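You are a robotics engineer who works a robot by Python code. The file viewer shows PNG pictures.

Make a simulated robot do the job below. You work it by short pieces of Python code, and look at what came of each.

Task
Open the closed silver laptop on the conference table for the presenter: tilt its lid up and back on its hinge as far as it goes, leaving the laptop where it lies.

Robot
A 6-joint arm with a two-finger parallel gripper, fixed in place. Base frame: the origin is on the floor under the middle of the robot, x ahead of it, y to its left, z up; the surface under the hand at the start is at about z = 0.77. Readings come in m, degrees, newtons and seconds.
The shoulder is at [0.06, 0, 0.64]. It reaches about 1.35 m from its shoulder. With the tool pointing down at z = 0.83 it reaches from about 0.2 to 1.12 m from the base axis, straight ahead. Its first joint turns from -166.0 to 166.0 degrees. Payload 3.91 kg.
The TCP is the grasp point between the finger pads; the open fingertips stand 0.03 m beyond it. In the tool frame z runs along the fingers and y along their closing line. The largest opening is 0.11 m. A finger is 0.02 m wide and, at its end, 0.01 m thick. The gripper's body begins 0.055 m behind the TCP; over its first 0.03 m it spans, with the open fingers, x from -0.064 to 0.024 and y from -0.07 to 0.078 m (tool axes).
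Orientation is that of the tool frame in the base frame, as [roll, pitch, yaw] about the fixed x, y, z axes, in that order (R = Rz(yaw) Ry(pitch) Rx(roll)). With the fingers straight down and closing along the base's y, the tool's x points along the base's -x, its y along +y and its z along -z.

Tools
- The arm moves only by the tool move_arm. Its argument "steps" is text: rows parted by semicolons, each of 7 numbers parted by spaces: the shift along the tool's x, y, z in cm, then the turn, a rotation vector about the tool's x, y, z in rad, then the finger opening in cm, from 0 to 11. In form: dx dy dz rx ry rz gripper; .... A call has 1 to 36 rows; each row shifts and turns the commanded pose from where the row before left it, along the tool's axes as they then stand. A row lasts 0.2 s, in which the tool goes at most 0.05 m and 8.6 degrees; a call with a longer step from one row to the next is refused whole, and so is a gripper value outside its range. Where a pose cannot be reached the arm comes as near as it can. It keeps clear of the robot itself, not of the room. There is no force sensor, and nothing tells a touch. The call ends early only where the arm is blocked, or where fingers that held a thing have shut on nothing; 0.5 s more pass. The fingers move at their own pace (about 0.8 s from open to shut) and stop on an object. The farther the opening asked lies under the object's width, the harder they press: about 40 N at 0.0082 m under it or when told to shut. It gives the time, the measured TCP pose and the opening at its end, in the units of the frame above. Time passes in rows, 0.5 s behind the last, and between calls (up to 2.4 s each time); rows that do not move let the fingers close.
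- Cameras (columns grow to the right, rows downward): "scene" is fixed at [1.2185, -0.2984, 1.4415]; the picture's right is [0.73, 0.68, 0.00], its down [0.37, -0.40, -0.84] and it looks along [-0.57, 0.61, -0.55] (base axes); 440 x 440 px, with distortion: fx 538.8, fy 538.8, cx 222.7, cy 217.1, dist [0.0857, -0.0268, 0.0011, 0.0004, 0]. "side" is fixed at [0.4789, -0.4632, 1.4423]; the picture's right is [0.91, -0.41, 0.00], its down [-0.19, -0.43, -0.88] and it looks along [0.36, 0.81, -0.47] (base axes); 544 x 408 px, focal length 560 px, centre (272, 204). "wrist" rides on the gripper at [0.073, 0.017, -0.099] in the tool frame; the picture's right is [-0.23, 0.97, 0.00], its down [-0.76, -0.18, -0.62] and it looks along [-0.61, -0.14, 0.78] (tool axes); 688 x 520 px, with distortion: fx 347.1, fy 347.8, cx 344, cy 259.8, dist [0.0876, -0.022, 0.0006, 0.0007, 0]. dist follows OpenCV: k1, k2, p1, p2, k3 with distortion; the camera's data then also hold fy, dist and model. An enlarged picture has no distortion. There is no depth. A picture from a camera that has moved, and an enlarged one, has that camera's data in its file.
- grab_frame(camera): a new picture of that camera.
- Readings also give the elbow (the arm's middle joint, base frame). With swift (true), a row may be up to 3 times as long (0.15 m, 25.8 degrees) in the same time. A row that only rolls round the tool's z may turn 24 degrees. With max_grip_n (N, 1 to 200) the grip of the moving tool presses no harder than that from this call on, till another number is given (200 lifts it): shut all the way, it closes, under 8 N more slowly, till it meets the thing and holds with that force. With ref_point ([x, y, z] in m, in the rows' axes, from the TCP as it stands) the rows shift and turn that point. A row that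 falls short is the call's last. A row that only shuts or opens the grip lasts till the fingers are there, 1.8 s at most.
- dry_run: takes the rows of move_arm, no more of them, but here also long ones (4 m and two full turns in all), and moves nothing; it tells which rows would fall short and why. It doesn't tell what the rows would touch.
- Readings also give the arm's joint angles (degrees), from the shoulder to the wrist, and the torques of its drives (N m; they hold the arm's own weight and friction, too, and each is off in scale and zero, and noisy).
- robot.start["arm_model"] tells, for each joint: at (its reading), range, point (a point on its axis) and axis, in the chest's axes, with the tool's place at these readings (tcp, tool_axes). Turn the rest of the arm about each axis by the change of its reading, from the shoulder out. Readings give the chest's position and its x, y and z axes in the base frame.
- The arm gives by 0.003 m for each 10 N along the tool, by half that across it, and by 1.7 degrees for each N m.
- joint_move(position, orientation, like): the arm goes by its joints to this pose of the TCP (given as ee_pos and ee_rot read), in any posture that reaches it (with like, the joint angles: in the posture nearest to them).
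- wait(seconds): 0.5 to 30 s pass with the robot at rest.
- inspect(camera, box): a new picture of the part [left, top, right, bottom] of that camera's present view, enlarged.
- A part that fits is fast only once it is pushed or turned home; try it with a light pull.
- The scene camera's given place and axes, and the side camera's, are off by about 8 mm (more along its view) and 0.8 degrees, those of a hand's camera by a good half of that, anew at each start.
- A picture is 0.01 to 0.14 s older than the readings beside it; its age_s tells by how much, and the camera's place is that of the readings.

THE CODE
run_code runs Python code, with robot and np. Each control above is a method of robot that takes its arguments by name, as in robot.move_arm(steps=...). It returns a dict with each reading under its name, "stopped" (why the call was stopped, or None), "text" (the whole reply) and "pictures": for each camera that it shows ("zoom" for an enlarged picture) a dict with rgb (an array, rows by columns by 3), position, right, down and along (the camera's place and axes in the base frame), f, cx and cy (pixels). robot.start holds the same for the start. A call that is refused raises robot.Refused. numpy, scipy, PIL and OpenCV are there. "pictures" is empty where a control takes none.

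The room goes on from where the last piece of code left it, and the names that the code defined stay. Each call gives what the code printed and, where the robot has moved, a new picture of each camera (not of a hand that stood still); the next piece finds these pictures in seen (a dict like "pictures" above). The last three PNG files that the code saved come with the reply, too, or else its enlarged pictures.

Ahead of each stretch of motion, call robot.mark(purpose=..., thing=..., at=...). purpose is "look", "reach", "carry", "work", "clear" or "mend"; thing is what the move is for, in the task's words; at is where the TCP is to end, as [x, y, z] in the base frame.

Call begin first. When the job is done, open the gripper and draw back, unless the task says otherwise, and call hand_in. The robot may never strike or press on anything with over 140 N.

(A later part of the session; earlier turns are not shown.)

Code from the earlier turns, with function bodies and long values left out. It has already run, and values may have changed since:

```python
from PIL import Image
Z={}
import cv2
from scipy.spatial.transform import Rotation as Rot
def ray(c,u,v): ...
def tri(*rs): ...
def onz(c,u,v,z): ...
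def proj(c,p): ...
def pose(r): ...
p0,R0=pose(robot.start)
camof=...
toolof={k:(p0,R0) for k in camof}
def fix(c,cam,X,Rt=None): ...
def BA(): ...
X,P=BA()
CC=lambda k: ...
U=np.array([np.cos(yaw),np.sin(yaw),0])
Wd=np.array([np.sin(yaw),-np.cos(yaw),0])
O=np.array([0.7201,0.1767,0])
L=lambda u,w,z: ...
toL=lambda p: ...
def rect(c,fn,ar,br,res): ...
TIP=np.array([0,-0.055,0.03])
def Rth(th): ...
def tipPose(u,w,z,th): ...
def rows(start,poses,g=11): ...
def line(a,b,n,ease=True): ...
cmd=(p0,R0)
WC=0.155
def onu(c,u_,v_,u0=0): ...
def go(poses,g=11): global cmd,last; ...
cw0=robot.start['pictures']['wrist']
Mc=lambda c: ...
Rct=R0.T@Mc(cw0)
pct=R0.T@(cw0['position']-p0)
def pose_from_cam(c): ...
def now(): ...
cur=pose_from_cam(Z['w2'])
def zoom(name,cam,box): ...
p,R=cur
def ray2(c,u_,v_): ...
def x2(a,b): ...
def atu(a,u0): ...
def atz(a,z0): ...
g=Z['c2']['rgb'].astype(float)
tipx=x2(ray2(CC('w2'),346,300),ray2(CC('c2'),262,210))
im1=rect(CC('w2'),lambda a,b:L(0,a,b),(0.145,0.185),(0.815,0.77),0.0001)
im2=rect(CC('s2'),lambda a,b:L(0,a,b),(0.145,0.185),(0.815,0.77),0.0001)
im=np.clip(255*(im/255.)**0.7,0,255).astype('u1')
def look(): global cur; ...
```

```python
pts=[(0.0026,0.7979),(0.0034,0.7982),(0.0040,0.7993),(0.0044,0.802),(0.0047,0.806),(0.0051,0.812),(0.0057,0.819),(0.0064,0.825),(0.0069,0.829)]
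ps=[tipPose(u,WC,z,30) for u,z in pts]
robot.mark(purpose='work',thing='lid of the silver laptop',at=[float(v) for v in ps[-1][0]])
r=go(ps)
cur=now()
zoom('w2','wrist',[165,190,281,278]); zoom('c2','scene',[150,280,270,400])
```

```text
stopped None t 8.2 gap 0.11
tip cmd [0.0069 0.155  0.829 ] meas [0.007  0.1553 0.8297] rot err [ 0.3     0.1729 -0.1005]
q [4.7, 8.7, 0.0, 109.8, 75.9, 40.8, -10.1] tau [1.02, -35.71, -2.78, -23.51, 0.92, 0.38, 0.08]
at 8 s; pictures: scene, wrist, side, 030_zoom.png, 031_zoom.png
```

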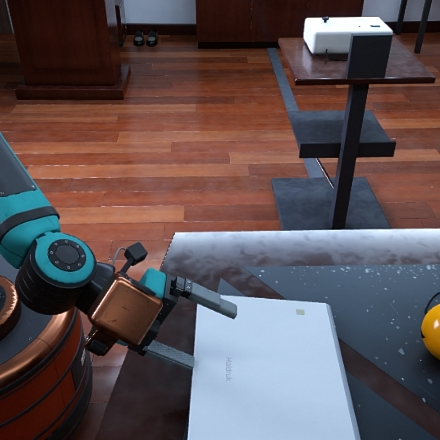

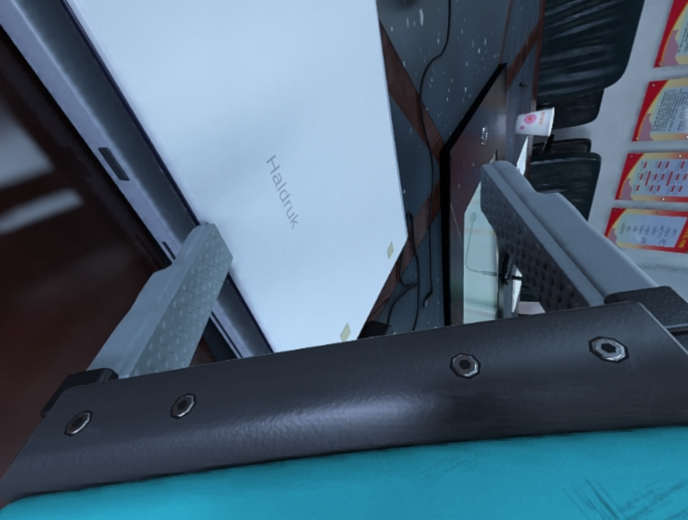

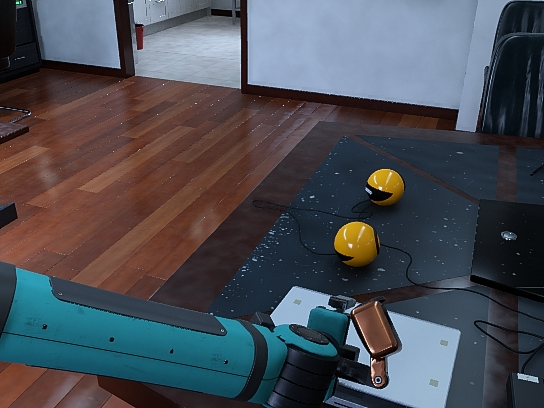

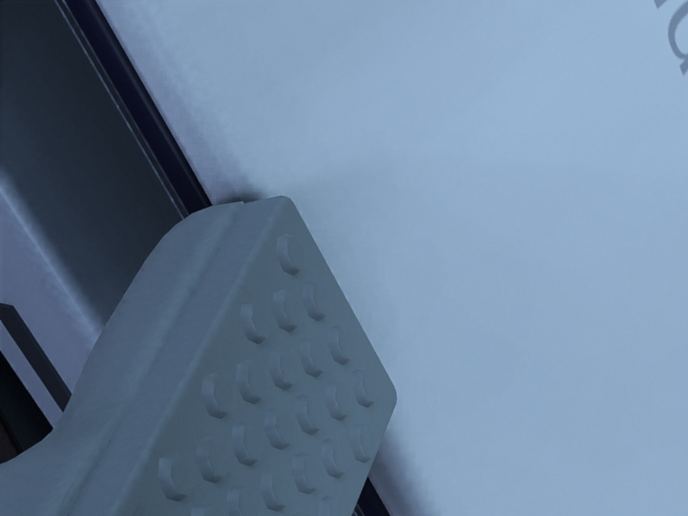

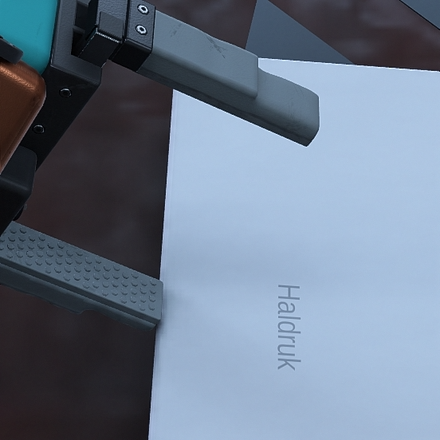

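```python
zoom('c3','scene',[160,325,234,399])
zoom('w3','wrist',[60,110,280,275])
zoom('S2','side',[220,260,480,408])
im=rect(CC('w3'),lambda a,b:L(0,a,b),(0.095,0.165),(0.835,0.77),0.0001)
im=np.clip(255*(im/255.)**0.7,0,255).astype('u1')
for z in np.arange(0.775,0.835,0.005):
    y=int(round((0.835-z)/0.0001)); cv2.line(im,(380,y),(420,y),(255,255,0),1); cv2.putText(im,'%.3f'%z,(380,y-2),0,0.4,(255,255,0))
Image.fromarray(im).save('front3.png')
Image.fromarray(Z['c3']['rgb']).resize((880,880)).save('c3.png')
Image.fromarray(np.hstack([Z['S']['rgb'],Z['S2']['rgb']])).save('S2.png')
print(toL(cur[0]+cur[1]@TIP))
```

```text
[0.0068 0.155  0.8304]
at 8 s; pictures: front3.png, c3.png, S2.png
```

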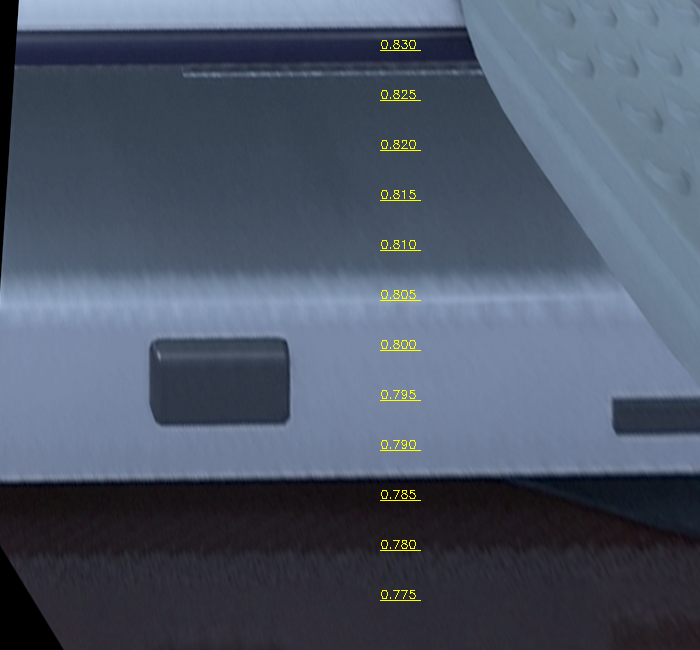

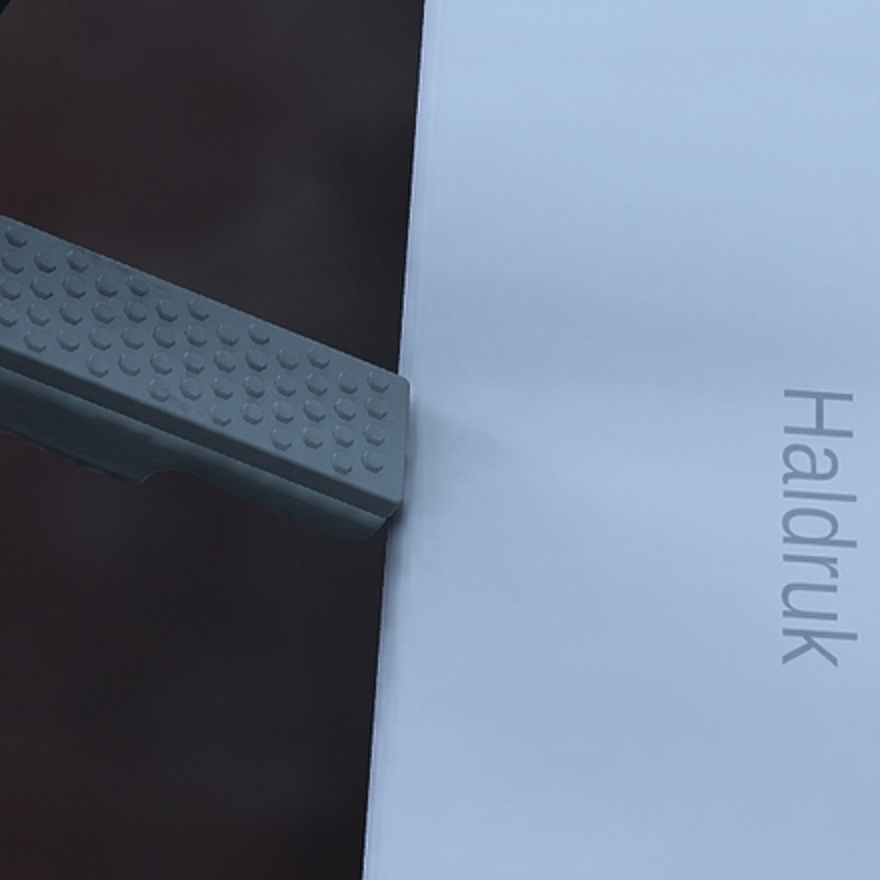

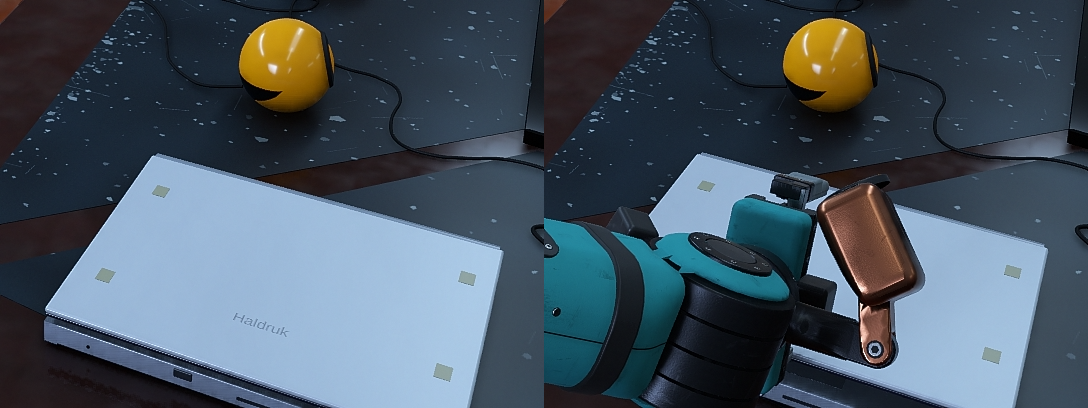

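```python
pts=[(0.0035,0.8285,29),(-0.001,0.826,25),(-0.004,0.821,19),(-0.005,0.815,12),(-0.004,0.8112,7),(0.000,0.8102,5),(0.007,0.810,5),(0.014,0.810,5),(0.0195,0.810,5),(0.022,0.810,5)]
ps=[tipPose(u,WC,z,t) for u,z,t in pts]
print(robot.dry_run(steps=rows(cmd,ps))['text'])
robot.mark(purpose='mend',thing='lid of the silver laptop',at=[float(v) for v in ps[-1][0]])
r=go(ps[:6])
cur=now()
zoom('w2','wrist',[165,190,281,278]); zoom('c2','scene',[155,335,229,409])
print(toL(cur[0]+cur[1]@TIP))
```

```text
every row is in reach
stopped None t 9.9 gap 0.11
tip cmd [0.     0.155  0.8102] meas [-0.0002  0.1532  0.8114] rot err [ 0.1997 -0.064   0.4073]
q [8.8, 10.6, 0.0, 120.4, 113.9, 57.9, -45.9] tau [1.21, -34.91, -2.96, -20.72, 0.8, 0.92, 0.05]
[-0.0015  0.1545  0.8123]
at 10 s; pictures: scene, wrist, side, 039_zoom.png, 040_zoom.png
```

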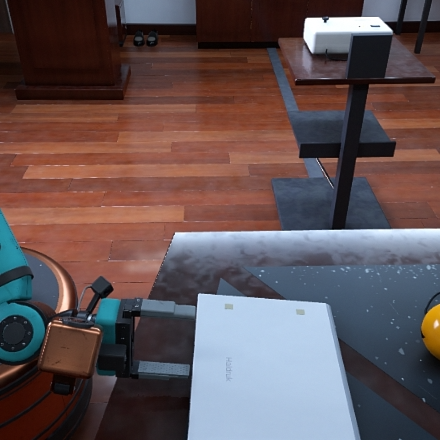

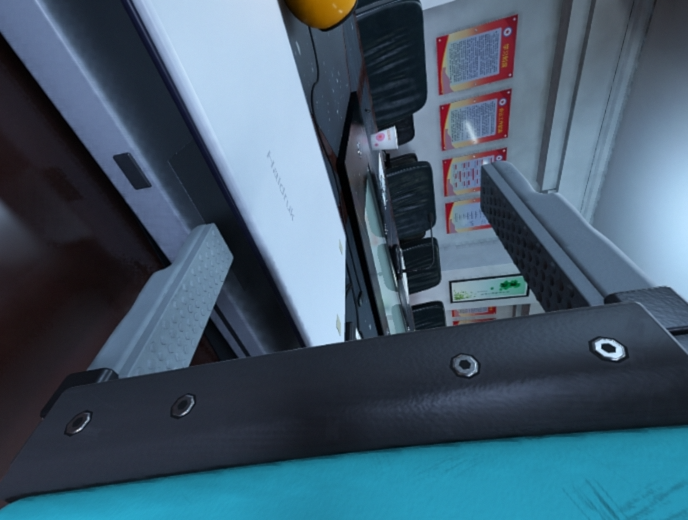

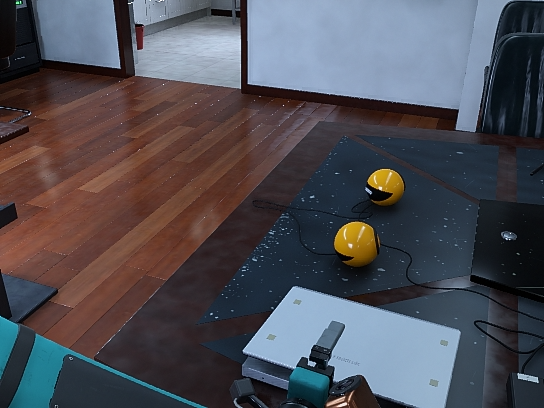

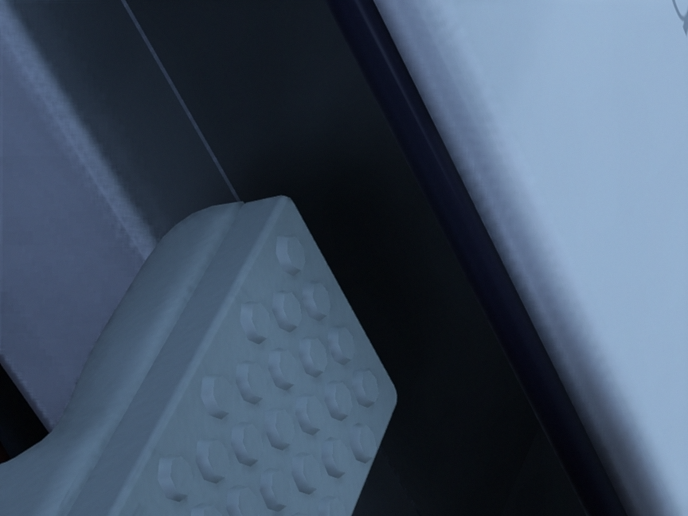

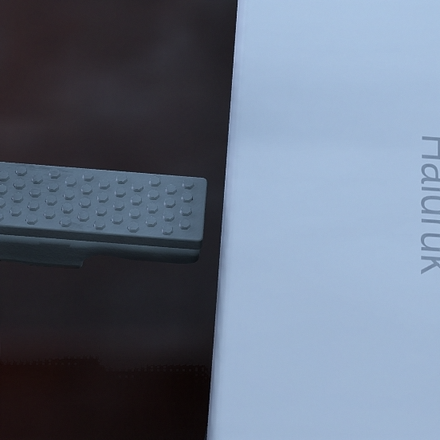

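```python
H=np.array([0.2175,0.797]);RA=0.197
def arcPose(a,th,r=None):
    r=RA if r is None else r
    return tipPose(H[0]-r*np.cos(np.radians(a)),WC,H[1]+r*np.sin(np.radians(a)),th)
thof=lambda a: float(np.interp(a,[5,50,100],[5,18,30]))
ps=[tipPose(u,WC,z,5) for u,z in [(0.004,0.8108),(0.011,0.8112),(0.018,0.8115),(0.0212,0.8135)]]
ps+=[arcPose(a,thof(a)) for a in (6.5,9,12.5,16.5,21,25.5,30,34.5,39,43.5,47.5,50)]
robot.mark(purpose='work',thing='lid of the silver laptop',at=[float(v) for v in ps[-1][0]])
r=go(ps)
cur=now()
zoom('w2','wrist',[165,170,321,288]); zoom('c4','scene',[200,180,400,380]); zoom('S3','side',[220,210,484,408])
```

```text
stopped None t 13.6 gap 0.11
tip cmd [0.0909 0.155  0.9479] meas [0.0896 0.1549 0.9476] rot err [ 0.4     0.095  -0.0312]
q [1.4, 9.5, 0.0, 100.1, 84.2, 41.3, -9.2] tau [-0.24, -37.87, -2.97, -27.42, 1.69, 0.27, 0.0]
at 14 s; pictures: scene, wrist, side, 044_zoom.png, 045_zoom.png, 046_zoom.png
```

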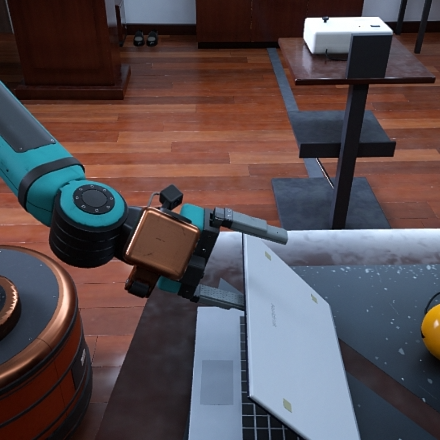

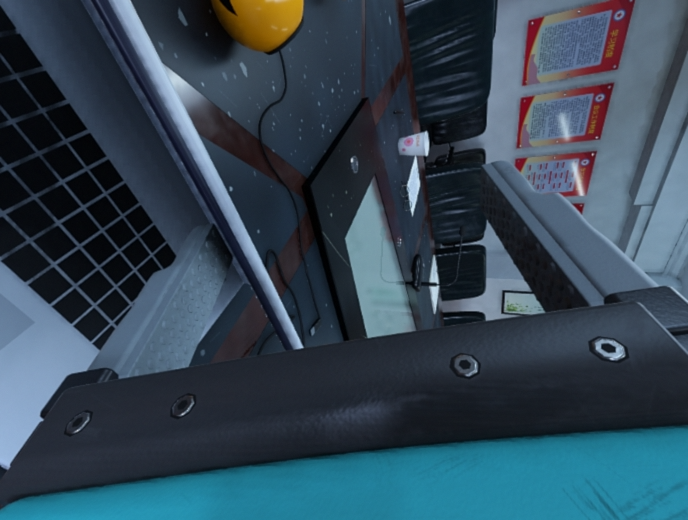

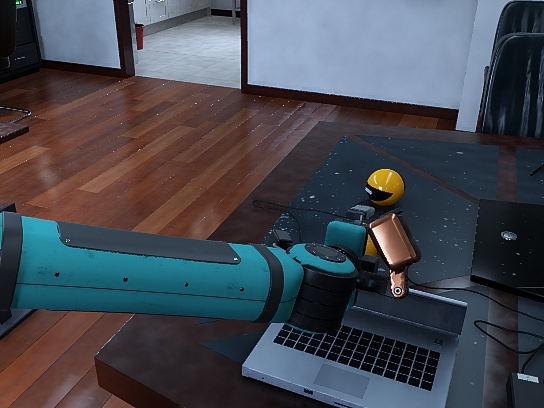

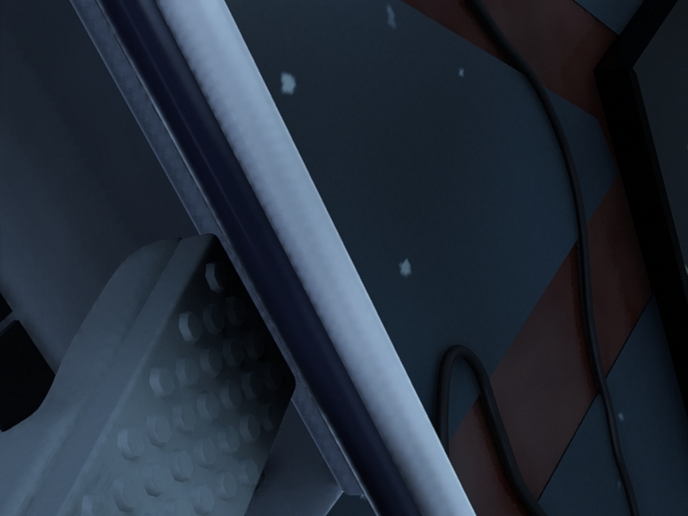

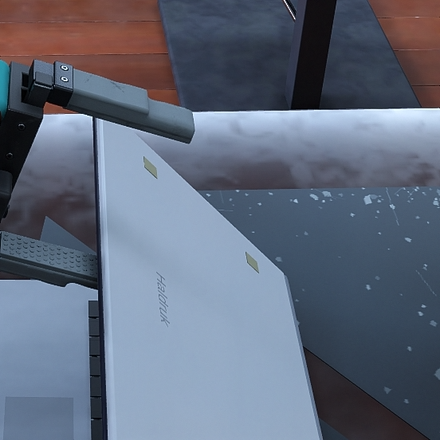

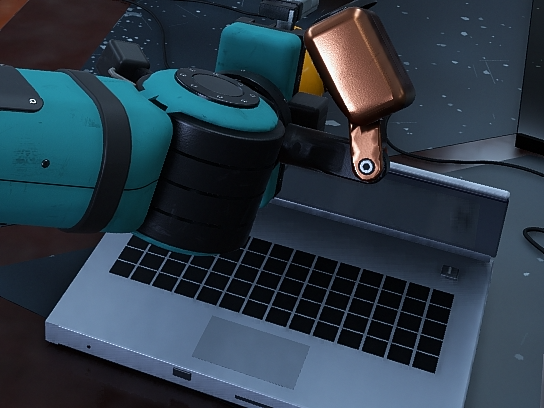

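```python
def onw(c,u_,v_,w0):
    o,d=ray(c,u_,v_); return toL(o+d*(w0-(o-O)@Wd)/(d@Wd))
a0=onw(CC('C'),120,175.5,toL(P['sqFL'])[1]);b0=onw(CC('C'),270,178,toL(P['sqBL'])[1])
a1=onw(CC('c4'),150.5,167.5,a0[1]);b1=onw(CC('c4'),252,262.5,b0[1])
print(a0,b0,a1,b1,np.linalg.norm(a0-b0),np.linalg.norm(a1-b1))
cz=lambda p:p[0]+1j*p[2]
q=(cz(a1)-cz(b1))/(cz(a0)-cz(b0));q/=abs(q);print('angle',np.degrees(np.angle(q)))
m0=(cz(a0)+cz(b0))/2+0.0036;m1=(cz(a1)+cz(b1))/2
print('hinge',(m1-q*m0)/(1-q))
print('lid corner',onw(CC('c4'),94,117,0.001),onw(CC('S3'),508,199,0.311))
zoom('b50','side',[222,345,282,390]); zoom('cb50','scene',[180,295,254,369])
Image.fromarray(np.hstack([Z['s3']['rgb'],Z['b50']['rgb']])).save('base.png')
Image.fromarray(Z['cb50']['rgb']).save('cb.png')
```

```text
[0.052  0.0277 0.8094] [0.1709 0.028  0.809 ] [0.114  0.0277 0.9301] [0.1934 0.028  0.8425] 0.11882013427344189 0.11821577200058629
angle -47.61805041988886
hinge (0.2217369530558744+0.8039768655928801j)
lid corner [0.0745 0.001  0.9537] [1.317 0.311 0.09 ]
at 14 s; pictures: base.png, cb.png
```

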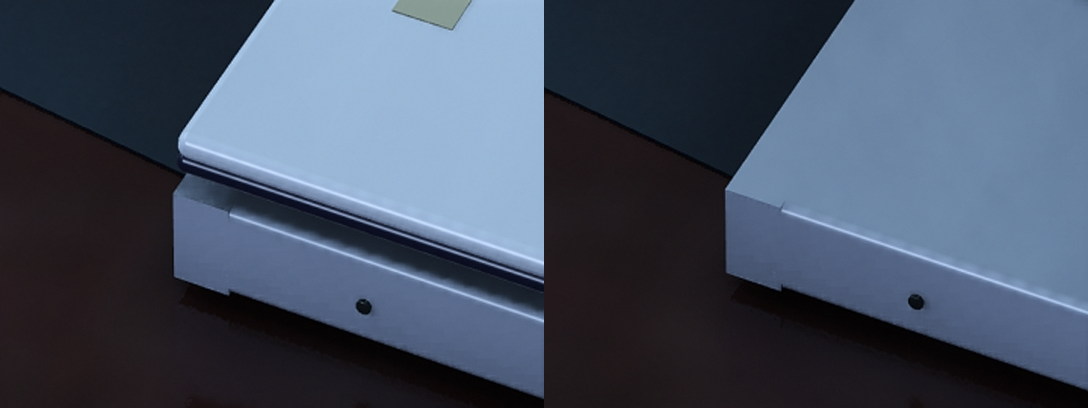

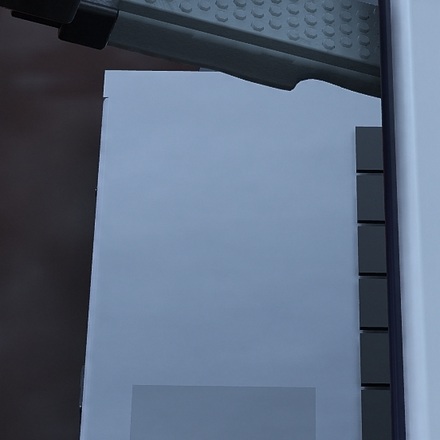

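```python
H=np.array([0.220,0.800]);RA=0.1963
ps=[arcPose(a,thof(a)) for a in (51,54.5,58.5,63,67.5,72,76.5,81,85,88.5,91,92)]
robot.mark(purpose='work',thing='lid of the silver laptop',at=[float(v) for v in ps[-1][0]])
r=go(ps)
def track(ref,new,box):
    a=cv2.cvtColor(Z[ref]['rgb'],cv2.COLOR_RGB2GRAY);b=cv2.cvtColor(Z[new]['rgb'],cv2.COLOR_RGB2GRAY)
    m=cv2.matchTemplate(b,a[box[1]:box[3],box[0]:box[2]],cv2.TM_CCOEFF_NORMED);_,s,_,l=cv2.minMaxLoc(m)
    return np.array(l)-box[:2],round(s,3)
cur=now()
zoom('b90','side',[222,345,282,390]); zoom('c5','scene',[220,170,440,390]); zoom('w2','wrist',[165,170,321,288])
print(track('b50','b90',[150,170,420,340]))
```

```text
stopped None t 16.4 gap 0.11
tip cmd [0.2269 0.155  0.9962] meas [0.2257 0.1553 0.998 ] rot err [ 0.22   -0.1763  0.0945]
q [-6.7, 20.2, 0.0, 76.6, 53.2, 39.7, 25.4] tau [-1.05, -46.59, -2.73, -25.53, 1.17, -0.4, 0.11]
(array([0, 0]), 0.999)
at 16 s; pictures: scene, wrist, side, 052_zoom.png, 053_zoom.png, 054_zoom.png
```

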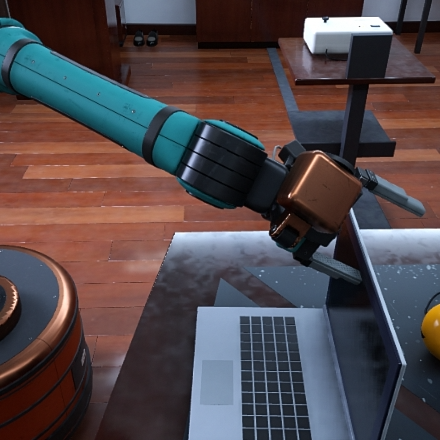

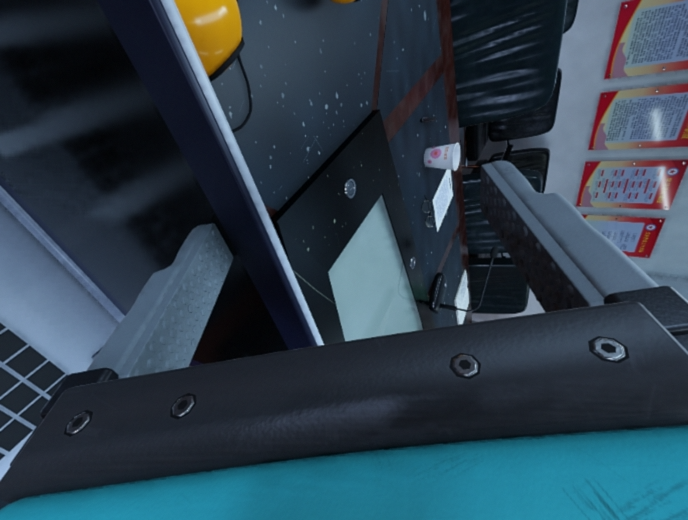

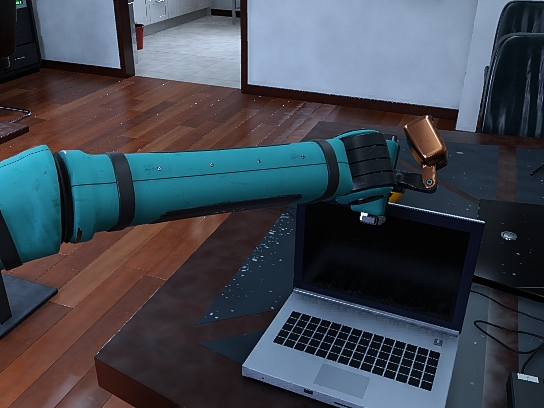

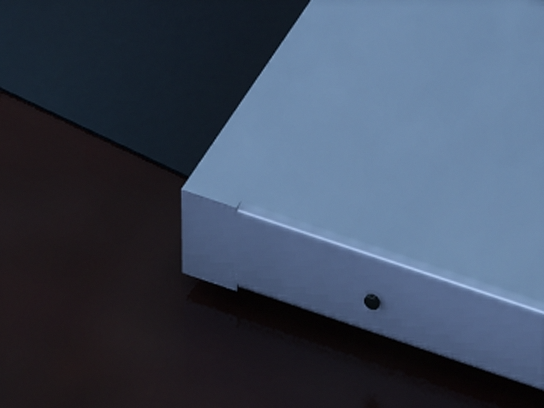

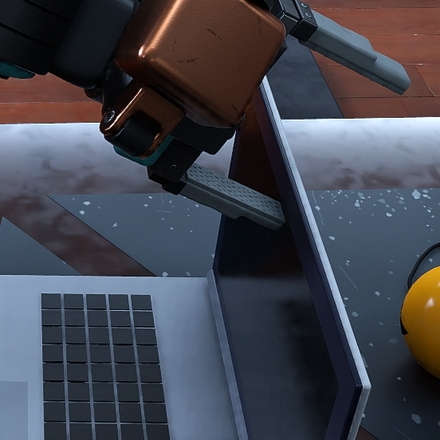

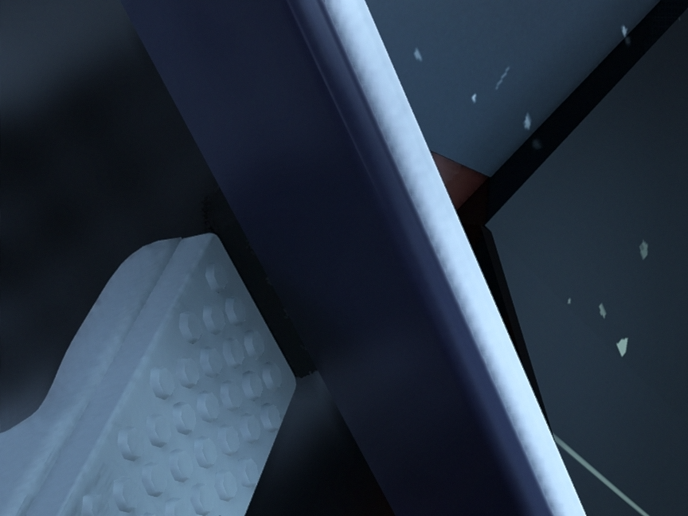

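```python
thof=lambda a: float(np.interp(a,[5,50,100,120,145],[5,18,30,36,50]))
print(robot.dry_run(steps=rows(cmd,[arcPose(a,thof(a)) for a in range(96,146,4)]))['text'])
robot.mark(purpose='work',thing='lid of the silver laptop',at=[float(v) for v in arcPose(125,thof(125))[0]])
ang=92
while ang<136:
    r=go([arcPose(a,thof(a)) for a in (ang+2,ang+4)]); ang+=4
    zoom('b','side',[222,345,282,390]); d,s=track('b50','b',[150,170,420,340]); print('ANG',ang,d,s)
    if r['stopped'] or np.abs(d).max()>=3 or s<0.95: break
cur=now()
zoom('c6','scene',[220,220,440,440]); zoom('S6','side',[220,170,540,408])
```

```text
every row is in reach
stopped None t 17.2 gap 0.11
tip cmd [0.2405 0.155  0.9952] meas [0.2402 0.1555 0.9971] rot err [ 0.1601 -0.136  -0.0387]
q [-7.3, 21.6, 0.0, 74.2, 50.8, 40.1, 28.0] tau [0.47, -46.8, -3.03, -24.67, 0.76, -0.61, 0.05]
ANG 96 [0 0] 0.999
stopped None t 18.1 gap 0.11
tip cmd [0.2541 0.155  0.9933] meas [0.2525 0.1549 0.9944] rot err [ 0.0999 -0.0365  0.1366]
q [-7.9, 23.1, 0.0, 72.0, 48.4, 40.7, 30.6] tau [0.49, -48.57, -2.81, -25.22, 0.85, -0.75, 0.0]
ANG 100 [0 0] 0.999
stopped None t 19.2 gap 0.11
tip cmd [0.2675 0.155  0.9905] meas [0.2671 0.155  0.9916] rot err [0.0998 0.0183 0.2229]
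q [-8.5, 24.7, 0.0, 69.5, 45.9, 41.5, 33.5] tau [1.06, -49.48, -2.81, -24.85, 0.59, -0.74, 0.03]
ANG 104 [0 0] 0.998
stopped None t 20.2 gap 0.11
tip cmd [0.2807 0.155  0.9867] meas [0.2808 0.155  0.9862] rot err [0.0998 0.0229 0.2224]
q [-9.3, 26.2, 0.0, 67.2, 43.1, 42.3, 36.3] tau [0.16, -51.79, -2.94, -24.7, 0.91, -0.39, 0.17]
ANG 108 [0 0] 0.997
stopped None t 21.2 gap 0.11
tip cmd [0.2935 0.155  0.982 ] meas [0.2935 0.1541 0.9824] rot err [-0.0001 -0.028   0.1386]
q [-9.9, 27.8, 0.0, 64.9, 40.6, 43.1, 38.6] tau [-0.02, -52.91, -2.9, -25.07, 1.03, -0.55, 0.09]
ANG 112 [0 0] 0.997
stopped None t 22.0 gap 0.11
tip cmd [0.3061 0.155  0.9764] meas [0.305  0.1538 0.9766] rot err [0.0998 0.0322 0.2213]
q [-10.4, 29.3, 0.0, 62.7, 38.6, 44.1, 40.8] tau [0.64, -54.55, -2.73, -25.49, 0.75, -0.82, 0.03]
ANG 116 [0 0] 0.995
stopped None t 23.1 gap 0.11
tip cmd [0.3181 0.155  0.97  ] meas [0.3186 0.1543 0.9704] rot err [ 0.1999 -0.0219  0.1397]
q [-11.0, 31.0, 0.0, 60.1, 36.1, 45.2, 43.2] tau [0.56, -55.06, -2.91, -24.29, 0.79, -0.67, 0.03]
ANG 120 [0 0] 0.995
stopped None t 24.0 gap 0.11
tip cmd [0.3298 0.155  0.9627] meas [0.3298 0.1541 0.9635] rot err [ 0.0599 -0.0166  0.1404]
q [-11.6, 32.9, 0.0, 57.1, 33.0, 47.3, 46.1] tau [0.32, -56.52, -2.87, -24.57, 0.57, -0.59, 0.13]
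ANG 124 [0 0] 0.994
stopped None t 24.8 gap 0.11
tip cmd [0.3409 0.155  0.9547] meas [0.3392 0.1543 0.9573] rot err [0.3195 0.0436 0.3579]
q [-12.1, 35.1, 0.0, 53.4, 29.7, 50.1, 49.4] tau [1.24, -56.64, -2.84, -24.09, 0.39, -1.16, -0.07]
ANG 128 [  1 -23] 0.988
at 25 s; pictures: scene, wrist, side, 074_zoom.png, 076_zoom.png, 077_zoom.png
```

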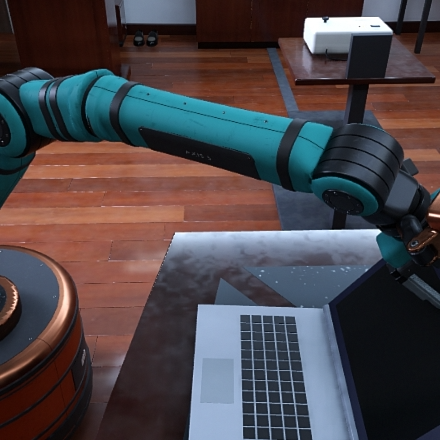

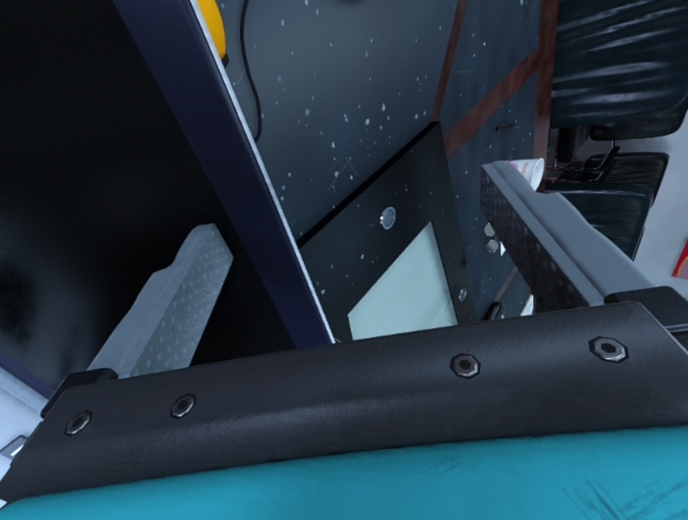

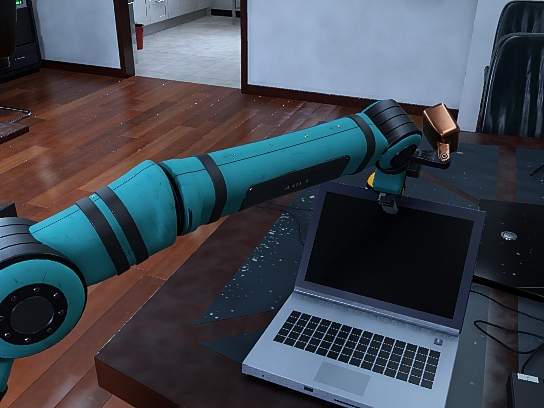

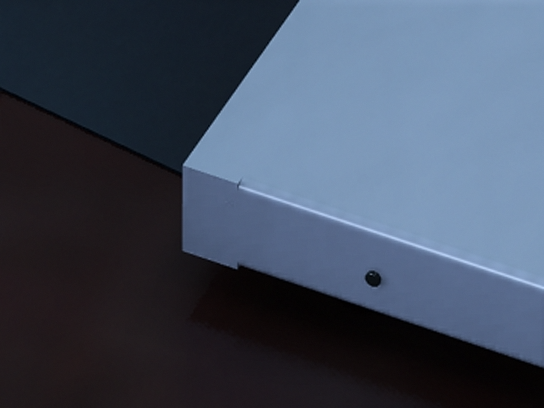

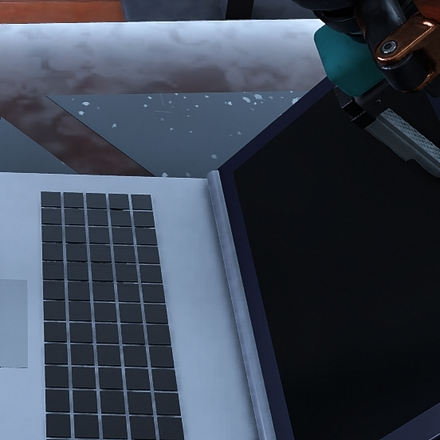

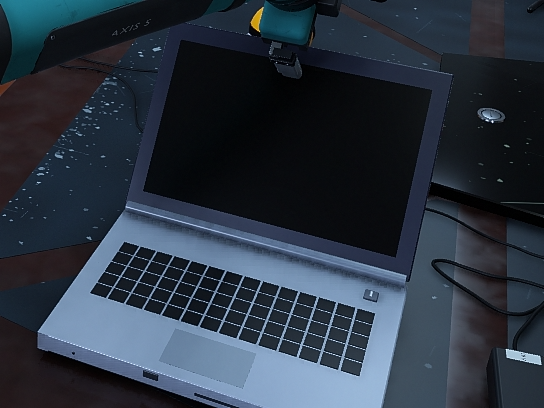

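```python
th=thof(128)
ps=[arcPose(a,th) for a in (127.4,126.7,126,125.1,123.7)]
end=tipPose(0.17,WC,1.10,th)
s=np.array([0.05,0.14,0.27,0.43,0.6,0.76,0.89,0.97,1.0])
ps+=[(ps[4][0]+(end[0]-ps[4][0])*t,end[1]) for t in s]
print(robot.dry_run(steps=rows(cmd,ps))['text'])
robot.mark(purpose='clear',thing='lid of the silver laptop',at=[float(v) for v in end[0]])
r=go(ps)
cur=now()
zoom('b','side',[222,345,282,390]); print(track('b50','b',[150,170,420,340]))
zoom('c7','scene',[220,220,440,440]); zoom('S7','side',[220,170,540,408])
print('lid corner',track('S6','S7',[425,60,465,100]))
```

```text
every row is in reach
stopped None t 28.5 gap 0.11
tip cmd [0.17  0.155 1.1  ] meas [0.1696 0.1519 1.0998] rot err [-0.08   -0.0761  0.0649]
q [-5.9, 19.8, 0.0, 62.8, 32.0, 58.2, 46.3] tau [1.8, -47.05, -2.85, -24.37, 0.72, -0.51, 0.06]
(array([0, 0]), 0.996)
lid corner (array([ 0, -1]), 0.874)
at 29 s; pictures: scene, wrist, side, 082_zoom.png, 083_zoom.png, 084_zoom.png
```

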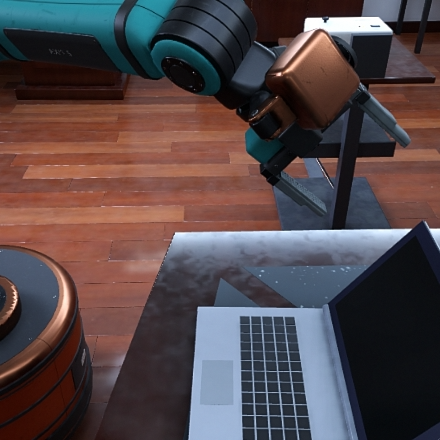

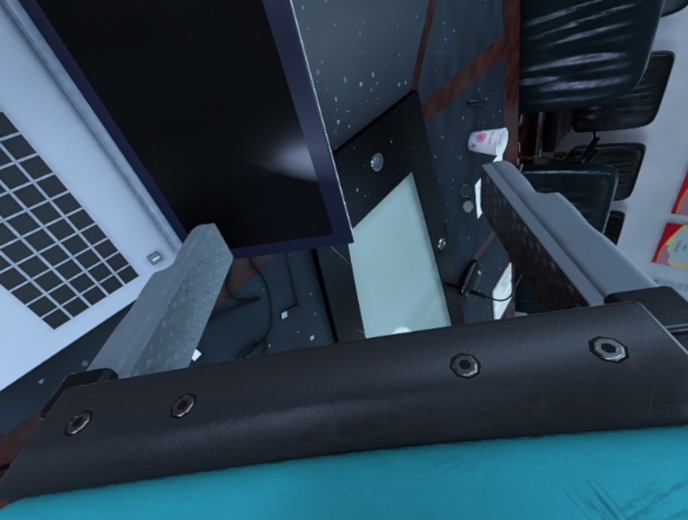

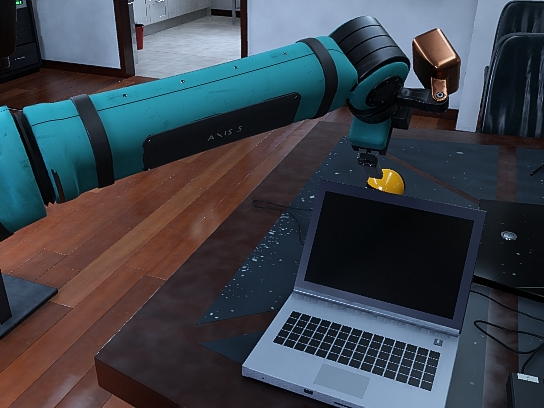

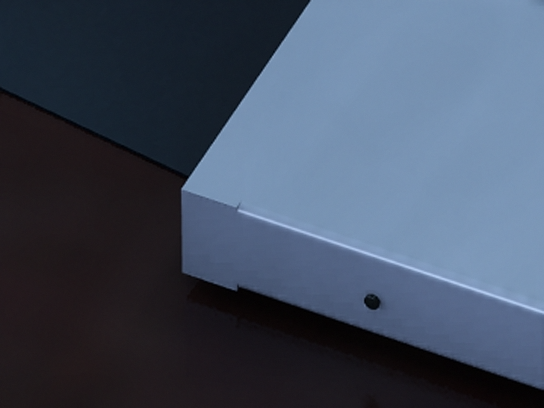

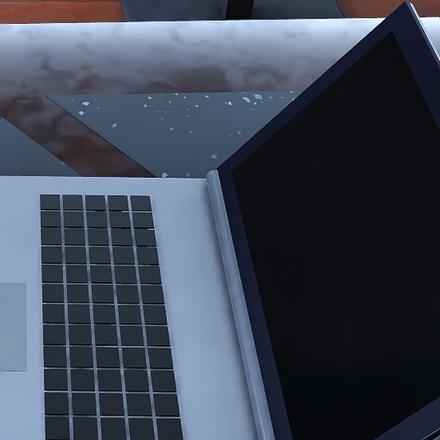

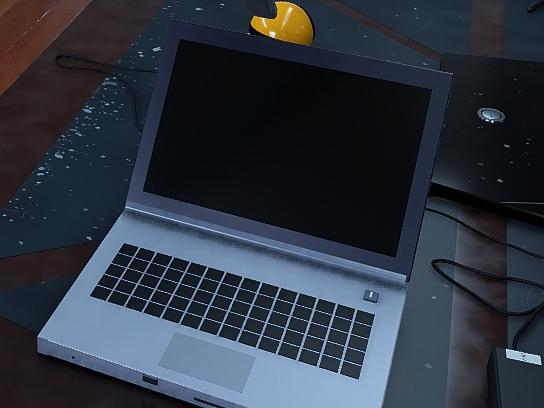

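```python
t=tri(ray(CC('c7'),392,32),ray(CC('S7'),179,39));b=tri(ray(CC('c7'),231,174),ray(CC('S7'),143,191))
v=toL(t[0])-toL(b[0]);print(toL(t[0]),toL(b[0]),t[1],b[1],'lid angle',np.degrees(np.arctan2(v[2],-v[0])))
print('base shift mm',(onz(CC('b'),182,189,0.7966)-onz(CC('s3'),174,192,0.7966))*1000)
```

```text
[0.3343 0.0178 0.9653] [0.231  0.0193 0.8205] [np.float64(0.8), np.float64(0.8)] [np.float64(1.1), np.float64(1.1)] lid angle 125.50782322425633
base shift mm [1.5731 0.1359 0.    ]
at 29 s; pictures: none, as the robot has not moved
```

Request:
hand_in()

```text
Handed in.
```

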